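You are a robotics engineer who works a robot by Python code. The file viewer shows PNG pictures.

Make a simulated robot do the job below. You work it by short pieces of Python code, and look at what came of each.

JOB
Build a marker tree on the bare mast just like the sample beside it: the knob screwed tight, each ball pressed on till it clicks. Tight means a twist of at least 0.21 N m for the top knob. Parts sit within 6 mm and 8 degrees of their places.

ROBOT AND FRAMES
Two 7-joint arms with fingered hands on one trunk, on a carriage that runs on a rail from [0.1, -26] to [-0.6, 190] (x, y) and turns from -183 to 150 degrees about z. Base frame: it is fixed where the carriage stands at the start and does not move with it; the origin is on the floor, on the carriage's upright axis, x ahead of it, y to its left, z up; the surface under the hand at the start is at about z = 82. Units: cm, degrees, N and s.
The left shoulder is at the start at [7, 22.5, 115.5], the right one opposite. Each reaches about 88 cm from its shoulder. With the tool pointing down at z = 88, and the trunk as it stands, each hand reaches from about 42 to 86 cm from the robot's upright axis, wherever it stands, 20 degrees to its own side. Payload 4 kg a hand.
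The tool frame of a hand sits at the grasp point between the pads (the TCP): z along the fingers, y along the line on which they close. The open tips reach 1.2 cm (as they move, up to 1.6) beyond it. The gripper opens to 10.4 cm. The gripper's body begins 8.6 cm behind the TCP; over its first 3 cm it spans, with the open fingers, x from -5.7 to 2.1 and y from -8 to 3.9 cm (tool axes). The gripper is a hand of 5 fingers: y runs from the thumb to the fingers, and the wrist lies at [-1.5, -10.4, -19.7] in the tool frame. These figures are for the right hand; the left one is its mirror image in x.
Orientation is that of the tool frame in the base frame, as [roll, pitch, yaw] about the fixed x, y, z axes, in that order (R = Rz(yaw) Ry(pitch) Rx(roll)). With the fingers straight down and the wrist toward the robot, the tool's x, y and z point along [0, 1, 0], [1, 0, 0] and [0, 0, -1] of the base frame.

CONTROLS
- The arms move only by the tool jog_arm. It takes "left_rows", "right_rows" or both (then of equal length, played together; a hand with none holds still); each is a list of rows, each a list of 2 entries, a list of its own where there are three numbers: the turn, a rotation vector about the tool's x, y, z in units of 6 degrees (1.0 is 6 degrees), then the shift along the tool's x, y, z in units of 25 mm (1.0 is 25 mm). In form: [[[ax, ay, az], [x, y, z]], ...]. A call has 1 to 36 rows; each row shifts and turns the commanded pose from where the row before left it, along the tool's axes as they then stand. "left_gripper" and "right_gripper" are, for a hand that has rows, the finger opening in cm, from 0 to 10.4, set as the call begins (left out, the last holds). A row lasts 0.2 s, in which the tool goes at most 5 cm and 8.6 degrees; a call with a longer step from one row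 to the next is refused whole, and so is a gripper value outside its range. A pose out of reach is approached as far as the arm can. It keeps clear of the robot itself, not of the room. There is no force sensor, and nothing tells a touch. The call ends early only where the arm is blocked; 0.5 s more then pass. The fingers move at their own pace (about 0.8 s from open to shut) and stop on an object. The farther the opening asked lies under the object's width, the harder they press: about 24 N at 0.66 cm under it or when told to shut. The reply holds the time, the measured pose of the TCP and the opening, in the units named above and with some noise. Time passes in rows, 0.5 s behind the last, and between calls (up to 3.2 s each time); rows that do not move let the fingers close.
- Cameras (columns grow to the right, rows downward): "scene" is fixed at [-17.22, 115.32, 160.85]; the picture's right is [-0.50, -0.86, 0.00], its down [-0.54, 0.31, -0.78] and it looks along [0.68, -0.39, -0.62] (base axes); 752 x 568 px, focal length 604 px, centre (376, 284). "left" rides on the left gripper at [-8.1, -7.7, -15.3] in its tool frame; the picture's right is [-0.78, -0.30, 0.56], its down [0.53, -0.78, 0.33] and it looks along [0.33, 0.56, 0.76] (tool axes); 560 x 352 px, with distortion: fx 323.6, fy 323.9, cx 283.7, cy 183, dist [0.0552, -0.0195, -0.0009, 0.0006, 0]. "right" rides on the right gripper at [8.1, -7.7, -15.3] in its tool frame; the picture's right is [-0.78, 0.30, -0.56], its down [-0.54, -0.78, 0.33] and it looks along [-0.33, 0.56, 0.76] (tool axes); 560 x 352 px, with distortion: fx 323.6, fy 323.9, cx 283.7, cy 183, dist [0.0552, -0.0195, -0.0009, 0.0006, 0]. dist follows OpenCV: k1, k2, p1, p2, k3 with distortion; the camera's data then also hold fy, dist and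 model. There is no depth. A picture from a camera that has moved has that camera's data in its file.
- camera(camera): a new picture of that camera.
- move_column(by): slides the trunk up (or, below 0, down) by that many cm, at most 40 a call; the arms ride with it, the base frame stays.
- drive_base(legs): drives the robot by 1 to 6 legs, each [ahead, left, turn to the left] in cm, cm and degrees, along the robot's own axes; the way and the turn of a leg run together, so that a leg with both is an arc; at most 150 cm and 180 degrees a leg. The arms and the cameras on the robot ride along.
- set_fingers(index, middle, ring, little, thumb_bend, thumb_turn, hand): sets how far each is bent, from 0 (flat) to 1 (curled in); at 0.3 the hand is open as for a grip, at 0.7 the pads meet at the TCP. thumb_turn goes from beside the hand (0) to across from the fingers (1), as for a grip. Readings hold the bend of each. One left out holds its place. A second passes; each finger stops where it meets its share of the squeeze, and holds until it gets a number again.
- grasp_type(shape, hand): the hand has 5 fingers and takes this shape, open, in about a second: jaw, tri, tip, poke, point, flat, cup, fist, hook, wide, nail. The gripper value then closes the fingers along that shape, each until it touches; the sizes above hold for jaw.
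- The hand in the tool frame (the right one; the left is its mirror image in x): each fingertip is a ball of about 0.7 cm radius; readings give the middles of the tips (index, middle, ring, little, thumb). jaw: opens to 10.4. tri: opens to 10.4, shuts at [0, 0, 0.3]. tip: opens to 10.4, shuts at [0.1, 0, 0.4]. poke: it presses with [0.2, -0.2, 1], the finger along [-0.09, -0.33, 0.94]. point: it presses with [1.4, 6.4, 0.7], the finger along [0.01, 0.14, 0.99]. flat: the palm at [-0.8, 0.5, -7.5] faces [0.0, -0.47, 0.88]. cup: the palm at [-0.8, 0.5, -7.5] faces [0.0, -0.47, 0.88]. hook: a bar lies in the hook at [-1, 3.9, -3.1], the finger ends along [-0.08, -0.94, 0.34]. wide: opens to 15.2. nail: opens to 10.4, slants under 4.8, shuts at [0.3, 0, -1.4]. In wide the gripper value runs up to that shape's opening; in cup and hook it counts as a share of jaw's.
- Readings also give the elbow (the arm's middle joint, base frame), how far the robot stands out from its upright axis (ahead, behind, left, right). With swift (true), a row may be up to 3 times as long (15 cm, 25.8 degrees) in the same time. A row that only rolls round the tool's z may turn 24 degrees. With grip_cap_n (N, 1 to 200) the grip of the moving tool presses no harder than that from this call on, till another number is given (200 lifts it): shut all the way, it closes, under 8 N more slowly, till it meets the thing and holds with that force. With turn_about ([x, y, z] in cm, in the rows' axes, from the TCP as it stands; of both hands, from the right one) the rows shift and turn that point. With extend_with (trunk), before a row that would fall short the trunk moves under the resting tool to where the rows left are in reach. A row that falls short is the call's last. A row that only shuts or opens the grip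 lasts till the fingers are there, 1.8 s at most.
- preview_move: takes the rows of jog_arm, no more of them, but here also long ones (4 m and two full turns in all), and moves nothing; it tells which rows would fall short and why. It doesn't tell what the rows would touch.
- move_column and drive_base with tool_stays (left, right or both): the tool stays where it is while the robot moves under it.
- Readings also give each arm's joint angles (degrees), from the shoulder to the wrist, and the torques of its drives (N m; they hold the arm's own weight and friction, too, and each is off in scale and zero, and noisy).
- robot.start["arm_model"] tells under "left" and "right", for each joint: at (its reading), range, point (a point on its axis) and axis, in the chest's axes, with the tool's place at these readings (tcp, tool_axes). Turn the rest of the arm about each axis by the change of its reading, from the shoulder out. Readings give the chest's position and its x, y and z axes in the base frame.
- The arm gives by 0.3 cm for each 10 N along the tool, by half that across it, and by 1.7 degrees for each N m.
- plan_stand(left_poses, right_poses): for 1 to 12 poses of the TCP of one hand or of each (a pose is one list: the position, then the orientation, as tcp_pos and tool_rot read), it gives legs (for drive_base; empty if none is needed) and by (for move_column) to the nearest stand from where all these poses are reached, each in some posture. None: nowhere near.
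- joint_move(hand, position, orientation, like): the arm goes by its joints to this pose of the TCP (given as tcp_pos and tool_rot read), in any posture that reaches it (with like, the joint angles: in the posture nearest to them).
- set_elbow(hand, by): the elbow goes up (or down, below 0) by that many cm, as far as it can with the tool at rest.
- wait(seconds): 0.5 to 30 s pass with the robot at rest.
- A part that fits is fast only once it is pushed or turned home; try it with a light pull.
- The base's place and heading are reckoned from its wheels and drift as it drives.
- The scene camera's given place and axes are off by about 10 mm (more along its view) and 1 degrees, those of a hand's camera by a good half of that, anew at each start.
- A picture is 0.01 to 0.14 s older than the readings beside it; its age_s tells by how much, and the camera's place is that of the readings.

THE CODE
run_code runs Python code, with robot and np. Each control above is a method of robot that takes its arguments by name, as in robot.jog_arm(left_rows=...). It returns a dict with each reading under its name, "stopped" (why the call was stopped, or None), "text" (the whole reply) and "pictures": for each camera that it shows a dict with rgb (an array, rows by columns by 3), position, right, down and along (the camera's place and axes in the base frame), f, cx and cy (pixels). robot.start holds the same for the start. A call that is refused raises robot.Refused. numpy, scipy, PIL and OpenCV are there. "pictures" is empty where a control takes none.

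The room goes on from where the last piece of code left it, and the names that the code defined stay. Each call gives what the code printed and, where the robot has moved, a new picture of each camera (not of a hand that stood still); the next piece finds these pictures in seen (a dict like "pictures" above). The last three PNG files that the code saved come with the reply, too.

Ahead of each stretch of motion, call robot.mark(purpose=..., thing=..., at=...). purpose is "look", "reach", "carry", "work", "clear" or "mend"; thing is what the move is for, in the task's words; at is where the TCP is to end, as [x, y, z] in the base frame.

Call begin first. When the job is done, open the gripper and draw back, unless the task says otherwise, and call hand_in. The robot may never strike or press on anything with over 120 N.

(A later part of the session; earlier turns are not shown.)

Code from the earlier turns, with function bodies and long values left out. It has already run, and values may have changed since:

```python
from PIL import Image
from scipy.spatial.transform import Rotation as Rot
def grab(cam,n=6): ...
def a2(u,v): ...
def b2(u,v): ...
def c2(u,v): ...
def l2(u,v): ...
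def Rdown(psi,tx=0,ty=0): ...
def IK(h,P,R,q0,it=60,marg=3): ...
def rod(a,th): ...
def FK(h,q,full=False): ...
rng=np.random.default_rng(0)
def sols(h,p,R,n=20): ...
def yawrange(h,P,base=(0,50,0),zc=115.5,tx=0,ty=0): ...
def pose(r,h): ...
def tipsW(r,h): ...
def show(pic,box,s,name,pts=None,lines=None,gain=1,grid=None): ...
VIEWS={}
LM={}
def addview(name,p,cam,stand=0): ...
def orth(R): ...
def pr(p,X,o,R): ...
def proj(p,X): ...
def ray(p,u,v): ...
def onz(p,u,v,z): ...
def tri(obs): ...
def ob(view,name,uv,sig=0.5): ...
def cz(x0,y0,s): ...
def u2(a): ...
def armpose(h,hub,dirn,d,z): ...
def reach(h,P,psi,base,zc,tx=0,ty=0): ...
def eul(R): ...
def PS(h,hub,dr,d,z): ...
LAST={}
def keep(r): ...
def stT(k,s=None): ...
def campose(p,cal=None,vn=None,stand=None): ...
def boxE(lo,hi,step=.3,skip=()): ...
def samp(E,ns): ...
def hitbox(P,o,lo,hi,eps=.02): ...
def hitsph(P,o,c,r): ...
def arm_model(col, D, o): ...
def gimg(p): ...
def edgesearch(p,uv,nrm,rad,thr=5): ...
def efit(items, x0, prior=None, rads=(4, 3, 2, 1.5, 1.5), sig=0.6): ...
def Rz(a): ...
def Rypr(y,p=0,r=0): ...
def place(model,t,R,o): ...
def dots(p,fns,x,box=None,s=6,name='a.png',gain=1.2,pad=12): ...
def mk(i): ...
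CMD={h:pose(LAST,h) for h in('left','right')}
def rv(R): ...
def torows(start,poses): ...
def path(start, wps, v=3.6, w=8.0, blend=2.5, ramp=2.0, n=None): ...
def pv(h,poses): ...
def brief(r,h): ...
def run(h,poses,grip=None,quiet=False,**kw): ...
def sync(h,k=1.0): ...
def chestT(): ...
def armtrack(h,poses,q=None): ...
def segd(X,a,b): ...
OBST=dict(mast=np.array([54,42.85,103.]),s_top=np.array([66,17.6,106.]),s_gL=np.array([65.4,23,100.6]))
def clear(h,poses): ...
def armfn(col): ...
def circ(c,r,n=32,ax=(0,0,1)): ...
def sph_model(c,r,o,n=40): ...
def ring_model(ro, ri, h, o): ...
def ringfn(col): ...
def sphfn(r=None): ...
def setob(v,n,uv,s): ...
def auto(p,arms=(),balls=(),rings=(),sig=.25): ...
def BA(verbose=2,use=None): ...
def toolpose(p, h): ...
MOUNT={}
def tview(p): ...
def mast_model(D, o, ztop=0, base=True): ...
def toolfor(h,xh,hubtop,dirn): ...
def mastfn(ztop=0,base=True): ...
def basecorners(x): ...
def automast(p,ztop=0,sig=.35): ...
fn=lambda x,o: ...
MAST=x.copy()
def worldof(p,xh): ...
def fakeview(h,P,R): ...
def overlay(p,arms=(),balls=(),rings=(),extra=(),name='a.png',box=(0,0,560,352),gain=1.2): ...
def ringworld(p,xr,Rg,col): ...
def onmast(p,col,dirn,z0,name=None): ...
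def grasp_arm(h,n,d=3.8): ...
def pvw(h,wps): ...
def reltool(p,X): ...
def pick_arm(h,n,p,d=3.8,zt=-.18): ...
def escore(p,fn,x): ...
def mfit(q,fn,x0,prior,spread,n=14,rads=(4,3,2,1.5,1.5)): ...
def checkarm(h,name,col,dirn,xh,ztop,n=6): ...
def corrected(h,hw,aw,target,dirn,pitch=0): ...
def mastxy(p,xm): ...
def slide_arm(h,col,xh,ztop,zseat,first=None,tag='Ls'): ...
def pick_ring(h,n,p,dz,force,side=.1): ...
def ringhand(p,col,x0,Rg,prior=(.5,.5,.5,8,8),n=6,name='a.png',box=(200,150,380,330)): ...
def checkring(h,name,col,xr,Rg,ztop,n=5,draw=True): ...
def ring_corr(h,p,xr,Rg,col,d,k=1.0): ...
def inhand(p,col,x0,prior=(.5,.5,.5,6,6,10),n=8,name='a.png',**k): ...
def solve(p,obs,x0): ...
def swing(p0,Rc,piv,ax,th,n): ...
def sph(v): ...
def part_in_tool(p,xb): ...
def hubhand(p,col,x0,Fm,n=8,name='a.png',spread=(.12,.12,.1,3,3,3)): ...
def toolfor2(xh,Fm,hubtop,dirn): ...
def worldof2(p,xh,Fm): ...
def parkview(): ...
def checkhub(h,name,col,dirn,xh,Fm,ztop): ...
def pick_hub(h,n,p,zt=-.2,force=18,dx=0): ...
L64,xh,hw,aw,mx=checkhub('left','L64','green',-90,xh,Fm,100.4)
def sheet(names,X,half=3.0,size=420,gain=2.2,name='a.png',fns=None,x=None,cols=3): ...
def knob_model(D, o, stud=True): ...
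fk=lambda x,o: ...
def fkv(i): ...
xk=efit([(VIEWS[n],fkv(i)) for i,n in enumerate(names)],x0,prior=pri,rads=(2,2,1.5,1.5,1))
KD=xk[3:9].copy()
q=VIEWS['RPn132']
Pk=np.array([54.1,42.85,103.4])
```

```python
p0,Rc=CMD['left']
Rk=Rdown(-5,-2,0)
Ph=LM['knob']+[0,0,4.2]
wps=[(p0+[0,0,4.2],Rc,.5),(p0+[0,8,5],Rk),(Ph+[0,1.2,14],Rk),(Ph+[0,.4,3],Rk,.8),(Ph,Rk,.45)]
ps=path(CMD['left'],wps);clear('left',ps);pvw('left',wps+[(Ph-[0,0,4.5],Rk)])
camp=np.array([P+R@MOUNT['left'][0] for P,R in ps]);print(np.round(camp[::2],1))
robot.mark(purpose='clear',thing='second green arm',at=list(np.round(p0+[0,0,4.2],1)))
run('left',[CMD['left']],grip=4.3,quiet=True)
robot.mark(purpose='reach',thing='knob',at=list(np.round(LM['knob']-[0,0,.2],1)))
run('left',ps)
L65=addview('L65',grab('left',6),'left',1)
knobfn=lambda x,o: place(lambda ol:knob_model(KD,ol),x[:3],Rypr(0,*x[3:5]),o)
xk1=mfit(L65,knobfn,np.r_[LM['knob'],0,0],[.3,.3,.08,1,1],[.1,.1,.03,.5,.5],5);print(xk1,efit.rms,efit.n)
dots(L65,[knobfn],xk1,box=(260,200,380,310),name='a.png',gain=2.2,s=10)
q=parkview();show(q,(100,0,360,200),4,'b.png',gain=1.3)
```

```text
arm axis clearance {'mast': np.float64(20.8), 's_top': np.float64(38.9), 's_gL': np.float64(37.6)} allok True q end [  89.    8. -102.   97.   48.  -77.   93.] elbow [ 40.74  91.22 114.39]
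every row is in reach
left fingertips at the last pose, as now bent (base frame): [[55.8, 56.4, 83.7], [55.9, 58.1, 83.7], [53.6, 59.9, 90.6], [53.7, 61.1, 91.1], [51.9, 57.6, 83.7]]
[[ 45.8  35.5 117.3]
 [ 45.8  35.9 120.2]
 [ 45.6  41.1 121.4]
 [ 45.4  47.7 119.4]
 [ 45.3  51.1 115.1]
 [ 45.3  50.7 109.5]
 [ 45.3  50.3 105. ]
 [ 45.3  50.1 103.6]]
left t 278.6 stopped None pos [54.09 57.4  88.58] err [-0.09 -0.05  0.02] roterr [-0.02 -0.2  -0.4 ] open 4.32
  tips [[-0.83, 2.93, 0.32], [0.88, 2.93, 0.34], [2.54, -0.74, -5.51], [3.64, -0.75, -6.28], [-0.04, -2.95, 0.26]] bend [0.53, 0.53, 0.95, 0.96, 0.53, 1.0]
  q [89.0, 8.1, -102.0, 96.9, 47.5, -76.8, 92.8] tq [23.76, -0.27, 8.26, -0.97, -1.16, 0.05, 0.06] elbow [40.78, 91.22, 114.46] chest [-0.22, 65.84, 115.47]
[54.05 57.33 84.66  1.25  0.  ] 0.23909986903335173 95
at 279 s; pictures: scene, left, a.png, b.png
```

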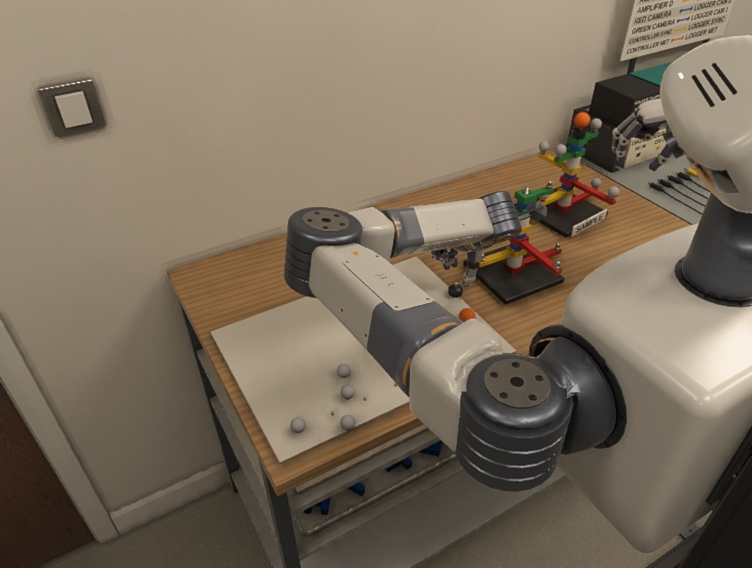

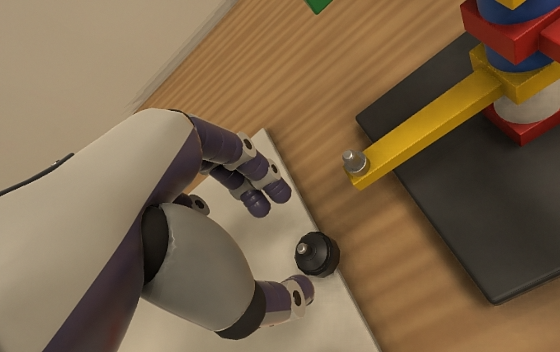

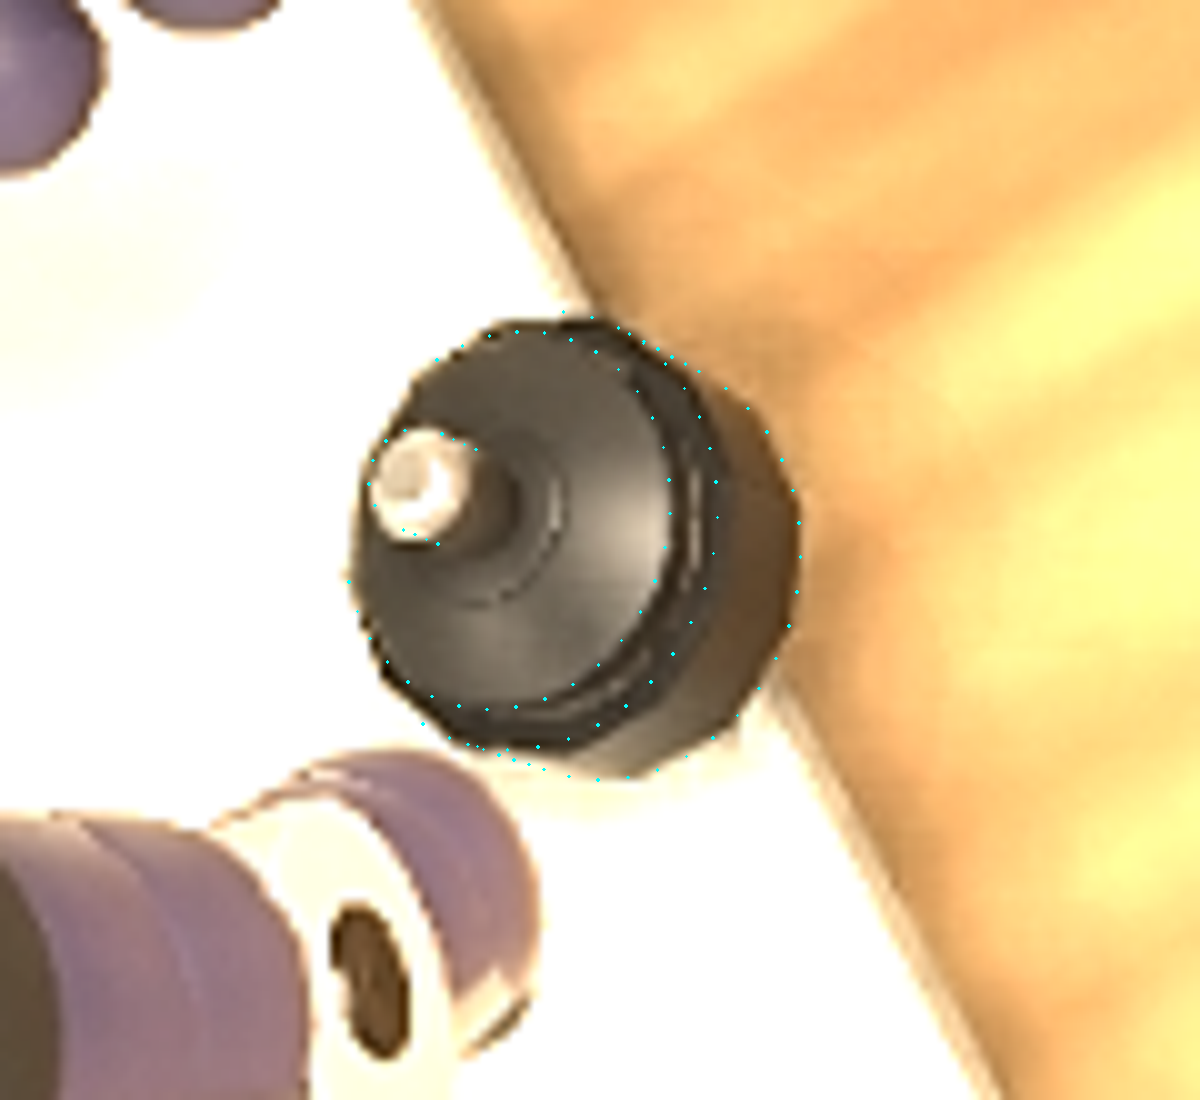

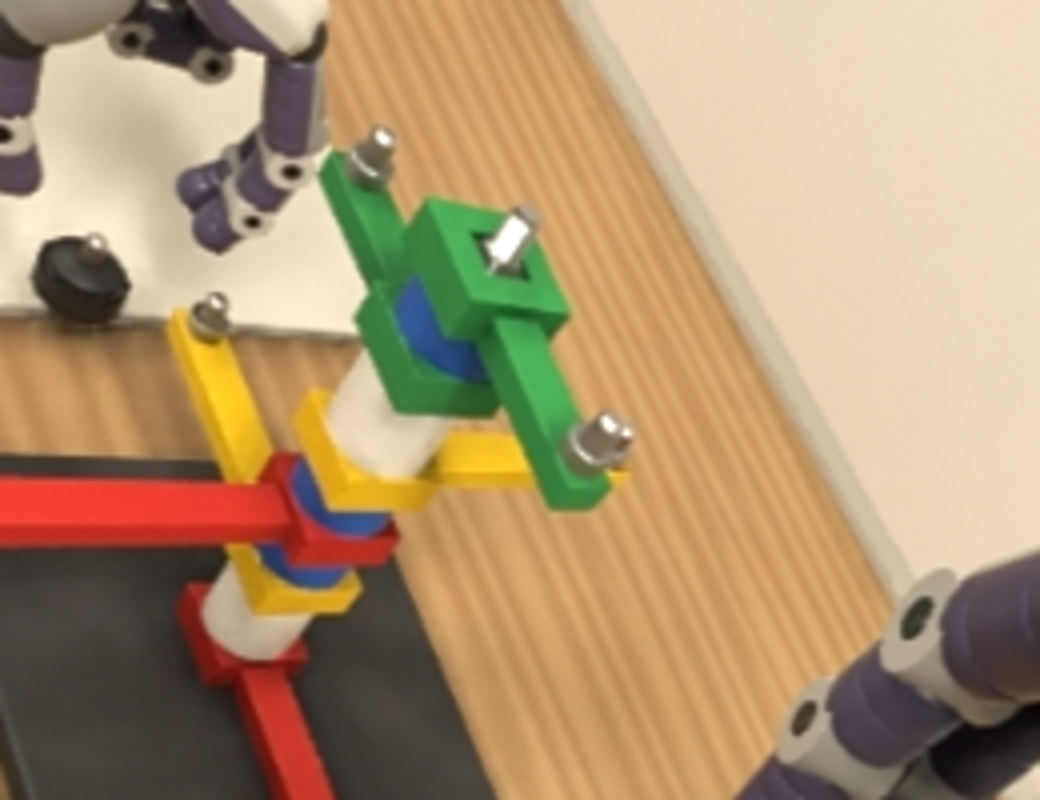

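```python
def knob_model(D,o,stud=True,ph=None):
    rb,hb,rc,hc,rs,zs=D[:6]
    Ps=[];Ts=[];V=[]
    Dh=np.hypot(o[0],o[1]);u=np.array([o[0],o[1],0])/Dh;a0=np.arctan2(o[1],o[0])
    if ph is None:
        P,T,N=circ([0,0,0],rb,36)
    else:
        an=np.radians(ph+30*np.arange(12));N=np.repeat(np.c_[np.cos(an),np.sin(an),0*an],3,0);T=np.c_[-N[:,1],N[:,0],0*N[:,0]];P=(rb-.02)*N+np.tile([-.22,0,.22],12)[:,None]*T
    Ps+=[P];Ts+=[T];V+=[(N@u>-.55)]
    Ps+=[P-[0,0,hb]];Ts+=[T];V+=[N@u>.15]
    P,T,N=circ([0,0,hc],rc,36);Ps+=[P];Ts+=[T];V+=[(N@u>-.3)]
    for r,z0,z1,n in ((rb,-hb,0,4),(rs,zs-.7,zs-.15,4)):
        da=np.arccos(min(1,r/Dh))
        for s in(1,-1):
            z=z0+(z1-z0)*(np.arange(n)+.5)/n;Ps.append(np.c_[np.full(n,r*np.cos(a0+s*da)),np.full(n,r*np.sin(a0+s*da)),z]);Ts.append(np.tile([0,0,1.],(n,1)));V.append(np.ones(n,bool)&(stud or r==rb))
    P,T,N=circ([0,0,zs-.1],rs*.95,16);Ps+=[P];Ts+=[T];V+=[(N@u<.1)&stud]
    return np.concatenate(Ps),np.concatenate(Ts),np.concatenate(V)
VIEWS['RK']=q
names=['L65','L62','Ls39','L54','L41','L47','L51','L46','L40','RK']
best=None
for ph0 in (0,10,20):
    fkv=lambda i:(lambda x,o: place(lambda ol:knob_model(x[3:9],ol,ph=x[9]),x[:3]+x[10+3*i:13+3*i],np.eye(3),o))
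    x0=np.r_[54.18,57.45,84.36,1.45,1.17,1.25,.24,.32,1.45,ph0,np.r_[xk1[:3]-LM['knob']]*[0,0,0],np.zeros(3*len(names)-3)]
    o_,_=campose(L65);x0[10:13]=o_+(xk1[:3]-o_)*(84.4-o_[2])/(xk1[2]-o_[2])-x0[:3]
    x0[13:16]=[-.2,0,-.05];x0[-3:]=[-.2,.1,.1]
    pri=np.r_[.3,.3,.1,.1,.08,.08,.05,.03,.1,10,np.full(3*len(names),.08)]
    x=efit([(VIEWS[n],fkv(i)) for i,n in enumerate(names)],x0,prior=pri,rads=(2,1.5,1.5,1));print(x[:10],efit.rms)
    if best is None or efit.rms<best[0]:best=(efit.rms,x)
xk=best[1];print(xk[10:].reshape(-1,3))
dots(L65,[fkv(0)],xk,box=(280,220,360,290),name='a.png',gain=2.2,s=14)
sheet(['RK'],xk[:3],half=2.3,fns=[fkv(len(names)-1)],x=xk,name='b.png',cols=1,size=700)
```

```text
[54.21 57.43 84.35  1.44  1.15  1.22  0.27  0.35  1.52 -4.08] 0.18738528817544714
[54.21 57.43 84.33  1.44  1.13  1.22  0.29  0.35  1.54  9.6 ] 0.19305161074045454
[54.21 57.43 84.35  1.44  1.14  1.22  0.28  0.35  1.53 23.77] 0.1865313637248839
[[-0.06 -0.02  0.03]
 [-0.22  0.01 -0.05]
 [ 0.05 -0.03 -0.01]
 [ 0.08 -0.02  0.01]
 [ 0.01 -0.01  0.07]
 [ 0.01  0.01 -0.11]
 [-0.03  0.02 -0.07]
 [ 0.02  0.    0.01]
 [-0.   -0.01  0.02]
 [-0.22  0.21  0.1 ]]
at 279 s; pictures: a.png, b.png
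```

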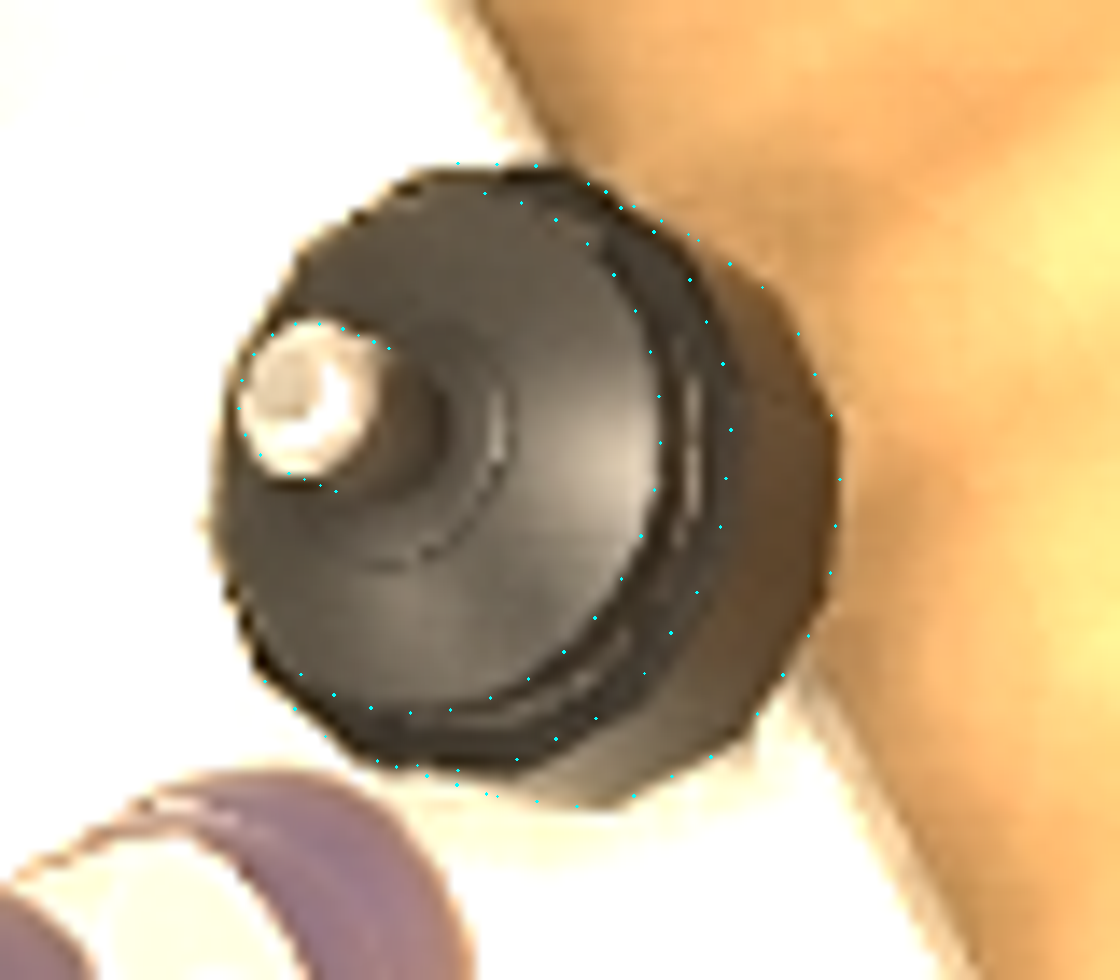

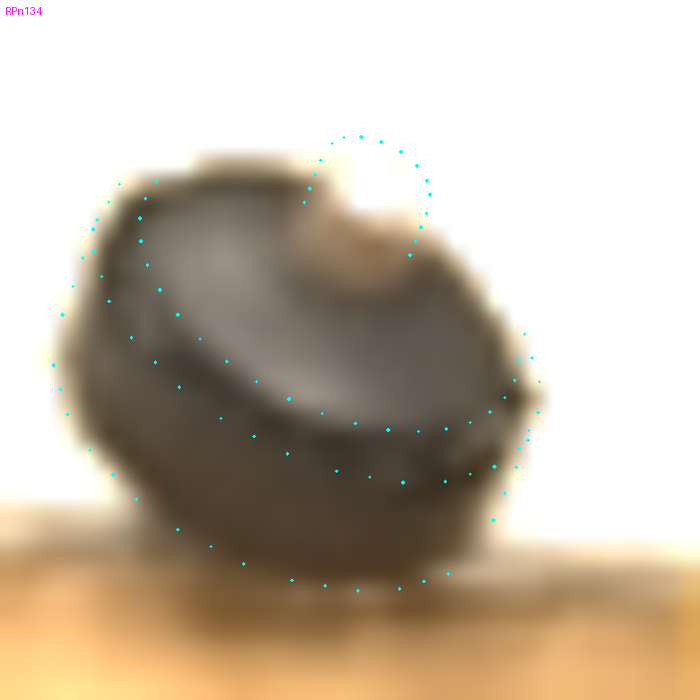

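```python
KD=xk[3:9].copy();Xk=xk[:3]+xk[10:13]
xt,A=reltool(L65,Xk);p0,Rc=CMD['left'];print(xt)
Pg=p0+A@(xt-np.array([-.03,-.05,-.2]));print(Pg)
run('left',path(CMD['left'],[(Pg+[0,0,1.8],Rc,.45),(Pg,Rc,.2)]))
def knobhand(p,x0,Rg,n=6,name='a.png',prior=(.5,.5,.5,6,6,15)):
    q=tview(p);fn=lambda x,o: place(lambda ol:knob_model(KD,ol,ph=x[5]),x[:3],Rg@Rypr(0,*x[3:5]),o)
    x=mfit(q,fn,x0,prior,[.08,.08,.08,2,2,6],n,rads=(3,2,1.5,1.5));print('knob in hand',x,'sd',efit.sd,'rms',round(efit.rms,2),efit.n,round(mfit.score))
    if name:dots(q,[fn],x,box=(235,190,345,300) if p['cam']=='left' else (220,190,330,300),name=name,s=10,gain=2.2)
    return x
Rgk=Rc.T
L66=addview('L66',grab('left',4),'left',1)
xn=knobhand(L66,np.r_[0,0,-.2,0,0,-5],Rgk,name=None,prior=(.5,.5,.5,1,1,10))
assert np.abs(xn[:2]).max()<.3 and abs(xn[2]+.2)<.4
run('left',[CMD['left']],grip=0,grip_cap_n=12)
L67=addview('L67',grab('left',6),'left',1)
xn=knobhand(L67,xn,Rgk)
```

```text
[ 0.14 -0.1   4.09]
[54.31 57.61 84.27]
left t 280.2 stopped None pos [54.18 57.55 84.26] err [-0.13 -0.06 -0.01] roterr [-0.  -0.  -0.5] open 4.32
  tips [[-0.83, 2.93, 0.32], [0.88, 2.93, 0.34], [2.54, -0.74, -5.51], [3.64, -0.75, -6.28], [-0.04, -2.95, 0.26]] bend [0.53, 0.53, 0.95, 0.96, 0.53, 1.0]
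  q [84.6, 7.7, -104.3, 94.8, 42.7, -74.5, 94.1] tq [23.29, -0.43, 8.28, -0.66, -1.14, 0.08, 0.05] elbow [40.55, 91.15, 111.67] chest [-0.22, 65.83, 115.47]
knob in hand [-0.04 -0.07 -0.12 -0.4   0.25 -4.32] sd [0.04 0.04 0.08 0.61 0.57 3.  ] rms 0.18 89 56
left t 281.6 stopped None pos [54.18 57.55 84.27] err [-0.13 -0.06  0.  ] roterr [-0.1   0.01 -0.4 ] open 1.96
  tips [[-0.92, 1.5, 0.42], [0.87, 1.35, 0.37], [2.51, -0.64, -5.64], [3.64, -0.75, -6.28], [0.0, -2.3, 0.28]] bend [0.63, 0.64, 0.95, 0.96, 0.59, 1.0]
  q [84.6, 7.7, -104.3, 94.8, 42.7, -74.5, 94.1] tq [24.08, -0.12, 8.41, -0.32, -0.9, -0.06, 0.05] elbow [40.55, 91.15, 111.67] chest [-0.23, 65.84, 115.47]
knob in hand [ 0.08 -0.01 -0.47 -6.06 10.63 -7.83] sd [0.08 0.07 0.16 1.63 1.12 4.38] rms 0.2 64 27
at 282 s; pictures: scene, left, a.png
```

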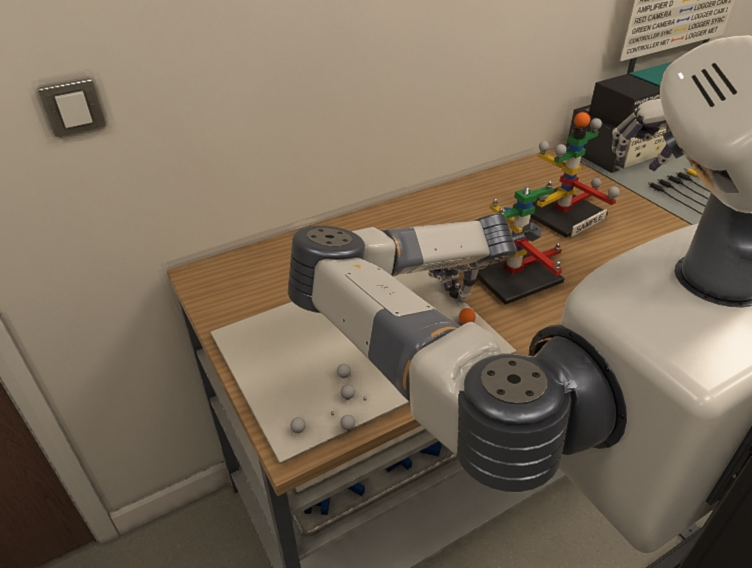

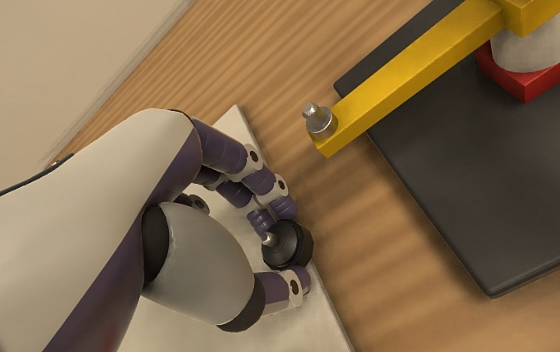

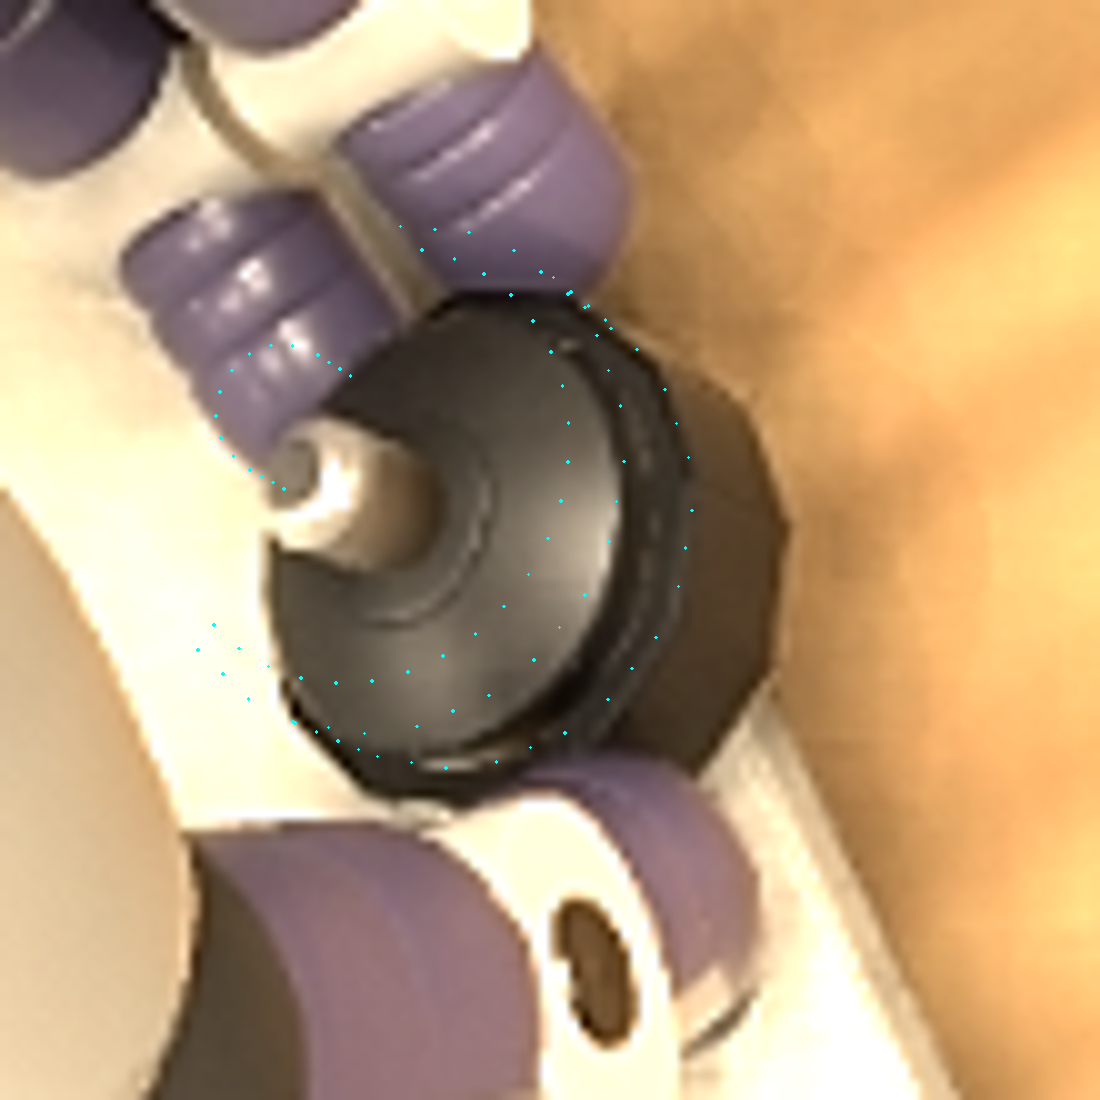

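```python
xn=knobhand(L67,np.r_[-.08,-.42,-.15,0,0,-5],Rgk,n=10)
```

```text
knob in hand [-0.1  -0.46 -0.17 -0.16 -0.32 -5.48] sd [0.04 0.04 0.08 0.81 0.7  2.97] rms 0.15 88 52
at 282 s; pictures: a.png
```

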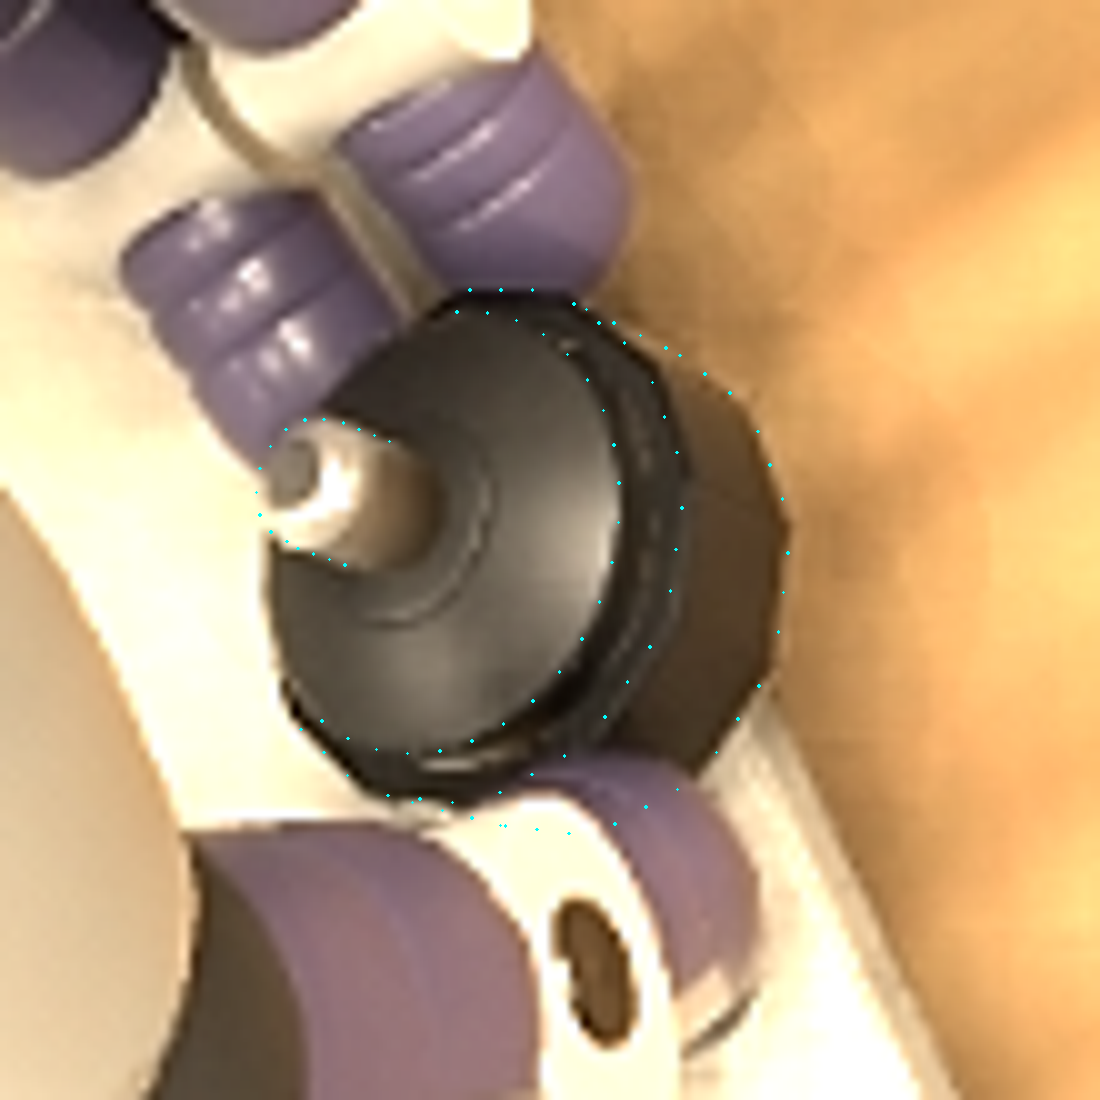

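```python
robot.mark(purpose='carry',thing='knob',at=[54.6,42.9,104.3])
p0,R0_=CMD['left']
Rm=Rz(5)@R0_
Pm=np.r_[54.16,42.85,105.7]-Rm@xn[:3]
wps=[(p0+[0,0,2.5],R0_,.45),(p0+[0,.6,12],R0_),(np.r_[p0[0],p0[1]-1.5,105.5],Rm),(Pm+[0,5,1.6],Rm,.8),(Pm+[0,1,.5],Rm,.6),(Pm,Rm,.4)]
ps=path(CMD['left'],wps);clear('left',ps);pvw('left',wps+[(Pm-[0,0,2],Rm)])
run('left',ps)
def knobworld(p,xn,Rg):
    o,R=campose(p);ot,Rt=campose(tview(p));A=R.T@Rt;top=A@(xn[:3]-ot)+o;ax=A@Rg@Rypr(0,*xn[3:5])[:,2]
    return top,top-1.56*ax,ax
knobw=lambda x,o: place(lambda ol:knob_model(KD,ol),x[:3],Rypr(0,*x[3:5]),o)
def hubtop(p,draw=False):
    x=mfit(p,armfn('green'),np.r_[54.1,42.85,101.78,MAST[3]-90,0,0],[.3,.3,.1,1,.5,.5],[.1,.1,.05,.3,.2,.2],4);print(p['name'],'top hub',x,round(efit.rms,2),round(mfit.score));return x
L68=addview('L68',grab('left',6),'left',1)
xn=knobhand(L68,xn,Rgk,name=None);top,bot,ax=knobworld(L68,xn,Rgk);print(top,bot,ax)
xm=efit([(L68,mastfn(103))],MAST,prior=[.5,.5,.02,.5],rads=(4,3,2,1.5));print(xm,mastxy(L68,xm))
xg=hubtop(L68)
dots(L68,[lambda x,o:armfn('green')(xg,o),lambda x,o:knobw(np.r_[top,0,0],o)],None,box=(240,170,420,310),name='a.png',gain=1.6,s=7)
q=parkview();xg2=hubtop(q);xk2=mfit(q,knobw,np.r_[top+xg2[:3]-xg[:3],0,0],[.3,.3,.3,2,2],[.1,.1,.1,1,1],5);print(xk2,xk2[:3]-xg2[:3],top-xg[:3])
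dots(q,[lambda x,o:armfn('green')(xg2,o),lambda x,o:knobw(xk2,o)],None,box=(180,0,300,130),name='b.png',gain=1.5,s=9)
```

```text
arm axis clearance {'mast': np.float64(20.3), 's_top': np.float64(39.8), 's_gL': np.float64(39.1)} allok True q end [104. -18. -89.  64.  64. -88.  83.] elbow [ 37.54  75.9  122.93]
every row is in reach
left fingertips at the last pose, as now bent (base frame): [[56.0, 42.0, 103.2], [55.9, 43.8, 103.2], [53.7, 45.4, 109.1], [53.5, 46.5, 109.7], [52.2, 42.9, 103.2]]
left t 285.0 stopped None pos [ 54.4   42.78 105.48] err [-0.22 -0.17 -0.07] roterr [-0.2  0.1 -0.2] open 1.75
  tips [[-0.8, 1.49, 0.57], [0.87, 1.35, 0.37], [2.55, -0.46, -6.68], [3.77, -0.58, -6.98], [0.04, -2.11, 0.3]] bend [0.63, 0.65, 1.0, 1.0, 0.6, 1.0]
  q [103.1, -18.1, -88.6, 64.6, 63.8, -87.7, 82.7] tq [23.16, 1.86, 7.35, -1.99, -1.15, 0.29, 0.05] elbow [37.81, 75.96, 123.17] chest [-0.22, 65.85, 115.51]
knob in hand [-0.06 -0.28  0.06  0.31 -1.86 -3.24] sd [0.06 0.05 0.11 1.33 1.14 3.56] rms 0.22 71 30
[ 54.23  42.74 105.47] [ 54.22  42.69 103.91] [0.   0.04 1.  ]
[54.15 42.68 83.56 -2.27] [54.15 42.68]
L68 top hub [ 54.13  42.73 101.72 -92.65   0.05  -0.  ] 0.15 65
RPn139 top hub [ 54.05  43.01 101.7  -92.37   0.86   0.05] 0.18 70
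[ 54.42  43.16 105.29   1.91   1.38] [0.37 0.15 3.59] [0.1  0.01 3.74]
at 285 s; pictures: scene, left, a.png, b.png
```

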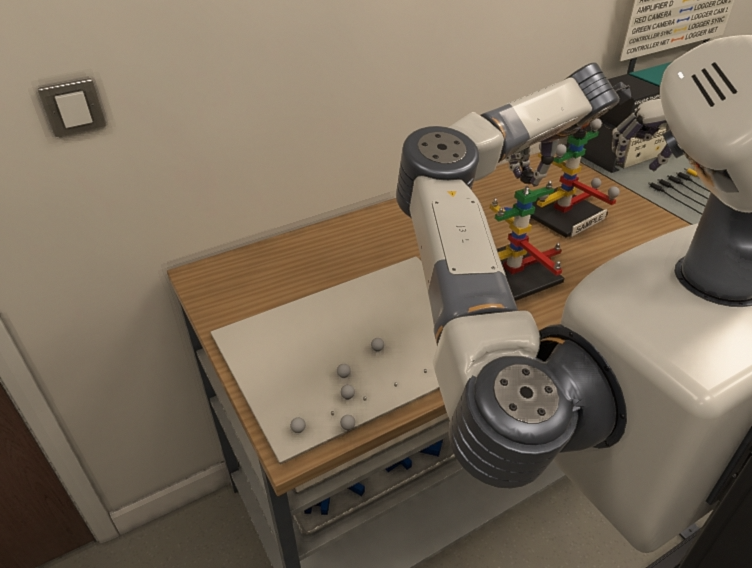

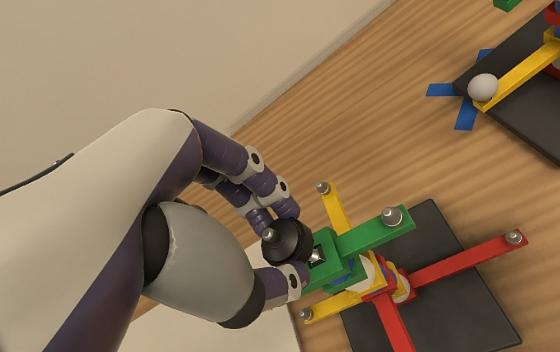

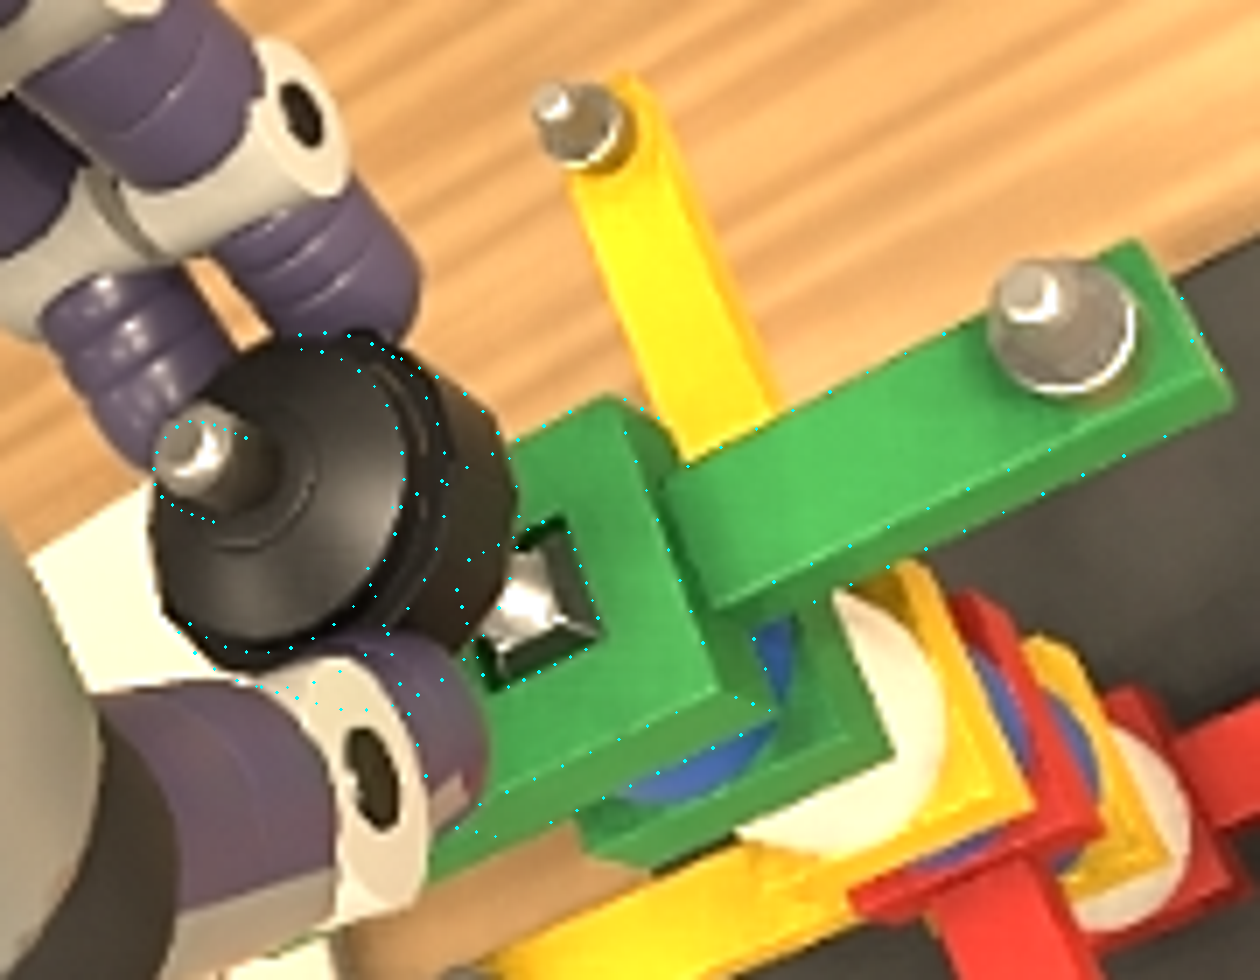

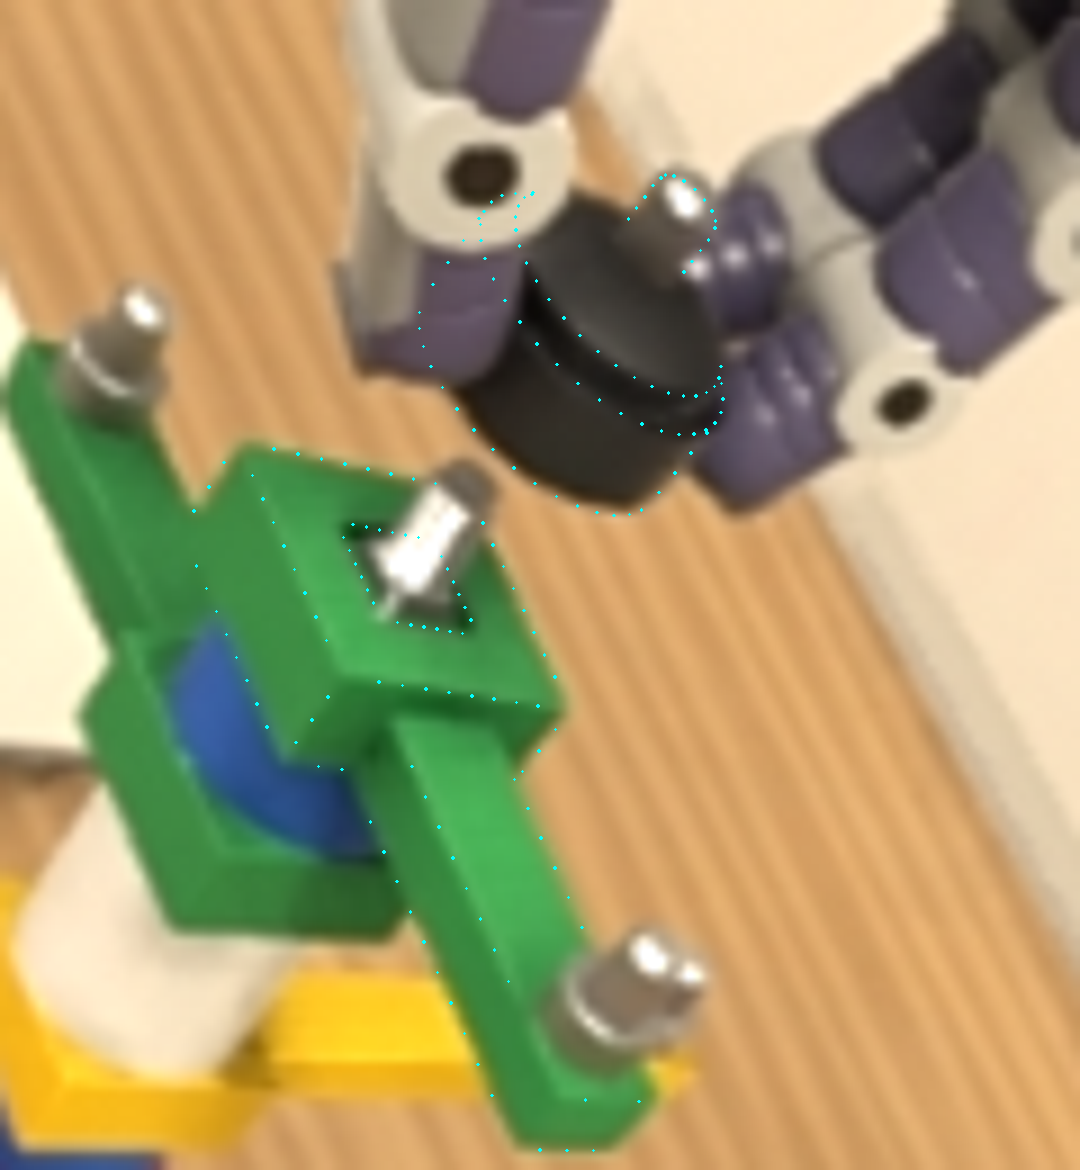

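```python
def knob2(pl,ql,xa,xb,x0,n=10,name=True):
    fa=lambda x,o: place(lambda ol:knob_model(KD,ol,ph=x[5]),xa[:3]+x[:3],Rypr(0,*x[3:5]),o)
    fb=lambda x,o: place(lambda ol:knob_model(KD,ol,ph=x[5]),xb[:3]+x[:3],Rypr(0,*x[3:5]),o)
    res=[]
    for i in range(n):
        xs=np.array(x0,float)+(rng.normal(size=6)*[.1,.1,.1,3,3,8] if i else 0)
        x=efit([(pl,fa),(ql,fb)],xs,prior=[.5,.5,.5,8,8,15],rads=(3,2,1.5,1.5));res.append((escore(pl,fa,x)+escore(ql,fb,x),x))
    res.sort(key=lambda a:-a[0])
    for s,x in res[:3]:print(round(s),x)
    x=res[0][1]
    if name:
        ims=[]
        for p,f,xx in ((pl,fa,xa),(ql,fb,xb)):
            sheet([p],xx[:3]+x[:3]-[0,0,.5],half=2.6,fns=[f],x=x,name='a.png',cols=1,size=700,gain=2);ims.append(Image.open('a.png').copy())
        im=Image.new('RGB',(1400,700));im.paste(ims[0],(0,0));im.paste(ims[1],(700,0));im.save('a.png')
    return x
xrel=knob2(L68,q,xg,xg2,np.r_[.2,0,3.7,2,0,0])
```

```text
93 [ 0.19 -0.01  3.73  1.22  1.56 -2.22]
92 [ 0.18 -0.01  3.73  1.36  1.63 -0.81]
91 [ 0.18 -0.01  3.74  1.29  1.68 -3.12]
at 285 s; pictures: a.png
```

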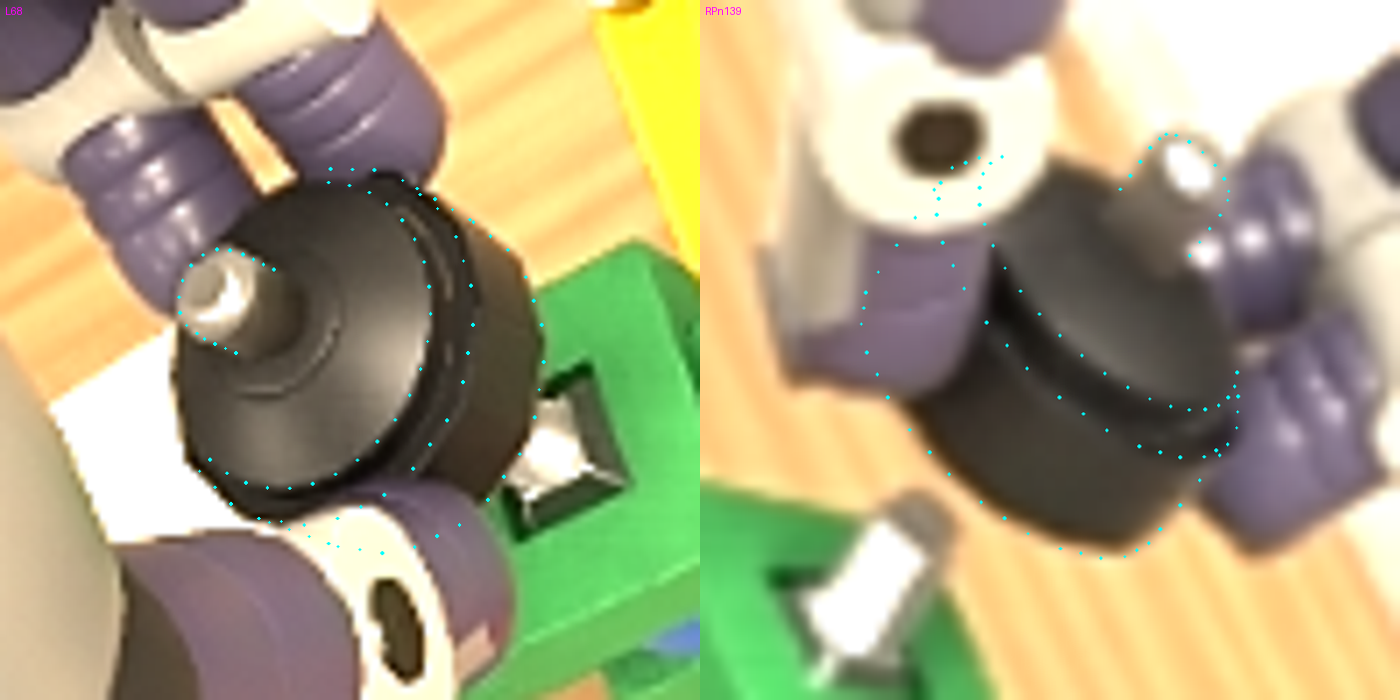

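```python
ek,A=reltool(L68,xg[:3]+xrel[:3]);print('knob in tool',ek)
ax=Rypr(0,*xrel[3:5])[:,2];w=np.cross(ax,[0,0,1]);D=Rot.from_rotvec(.8*w).as_matrix()
p0,Rc=CMD['left'];rel=Rc@ek
Kc=p0+rel-np.r_[xrel[:2],0]      # commanded place of the knob's shoulder when centred
Rn=D@Rc;Pn=Kc-Rn@ek;print(Pn,Kc)
run('left',path(CMD['left'],[(Pn-[0,0,.4],Rn,.12),(Pn-[0,0,1.35],Rn,.08)]))
def kstate(name,x0,n=6):
    p=addview(name,grab('left',6),'left',1);q=parkview();xa=hubtop(p);xb=hubtop(q)
    x=knob2(p,q,xa,xb,x0,n=n);return p,q,xa,xb,x
L69,q,xg,xg2,xrel=kstate('L69',np.r_[0,0,2.4,0,0,0])
print('knob in tool',reltool(L69,xg[:3]+xrel[:3])[0])
```

```text
knob in tool [-0.08 -0.2   0.07]
[ 54.43  42.96 105.55] [ 54.24  42.88 105.47]
left t 286.7 stopped None pos [ 54.41  42.84 104.19] err [-0.02 -0.12 -0.01] roterr [ 0.05 -0.02 -0.19] open 1.81
  tips [[-1.08, 1.38, 0.35], [0.87, 1.35, 0.37], [2.55, -0.46, -6.68], [3.77, -0.58, -6.98], [0.08, -2.11, 0.28]] bend [0.64, 0.65, 1.0, 1.0, 0.62, 1.0]
  q [102.6, -17.0, -90.6, 67.6, 63.1, -85.9, 86.0] tq [22.47, 2.05, 7.36, -1.91, -1.13, 0.14, 0.06] elbow [37.93, 76.24, 122.42] chest [-0.23, 65.83, 115.46]
L69 top hub [ 54.18  42.69 101.74 -92.84  -0.19   0.2 ] 0.15 47
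RPn141 top hub [ 54.05  42.96 101.7  -92.85   0.38  -0.3 ] 0.16 51
85 [ 0.01  0.01  2.47 -0.39  0.44 -6.4 ]
81 [ 0.02  0.01  2.45 -0.12  0.09 -2.83]
81 [-0.02 -0.03  2.55 -1.79  0.57 -6.39]
knob in tool [-0.04 -0.2   0.03]
at 287 s; pictures: scene, left, a.png
```

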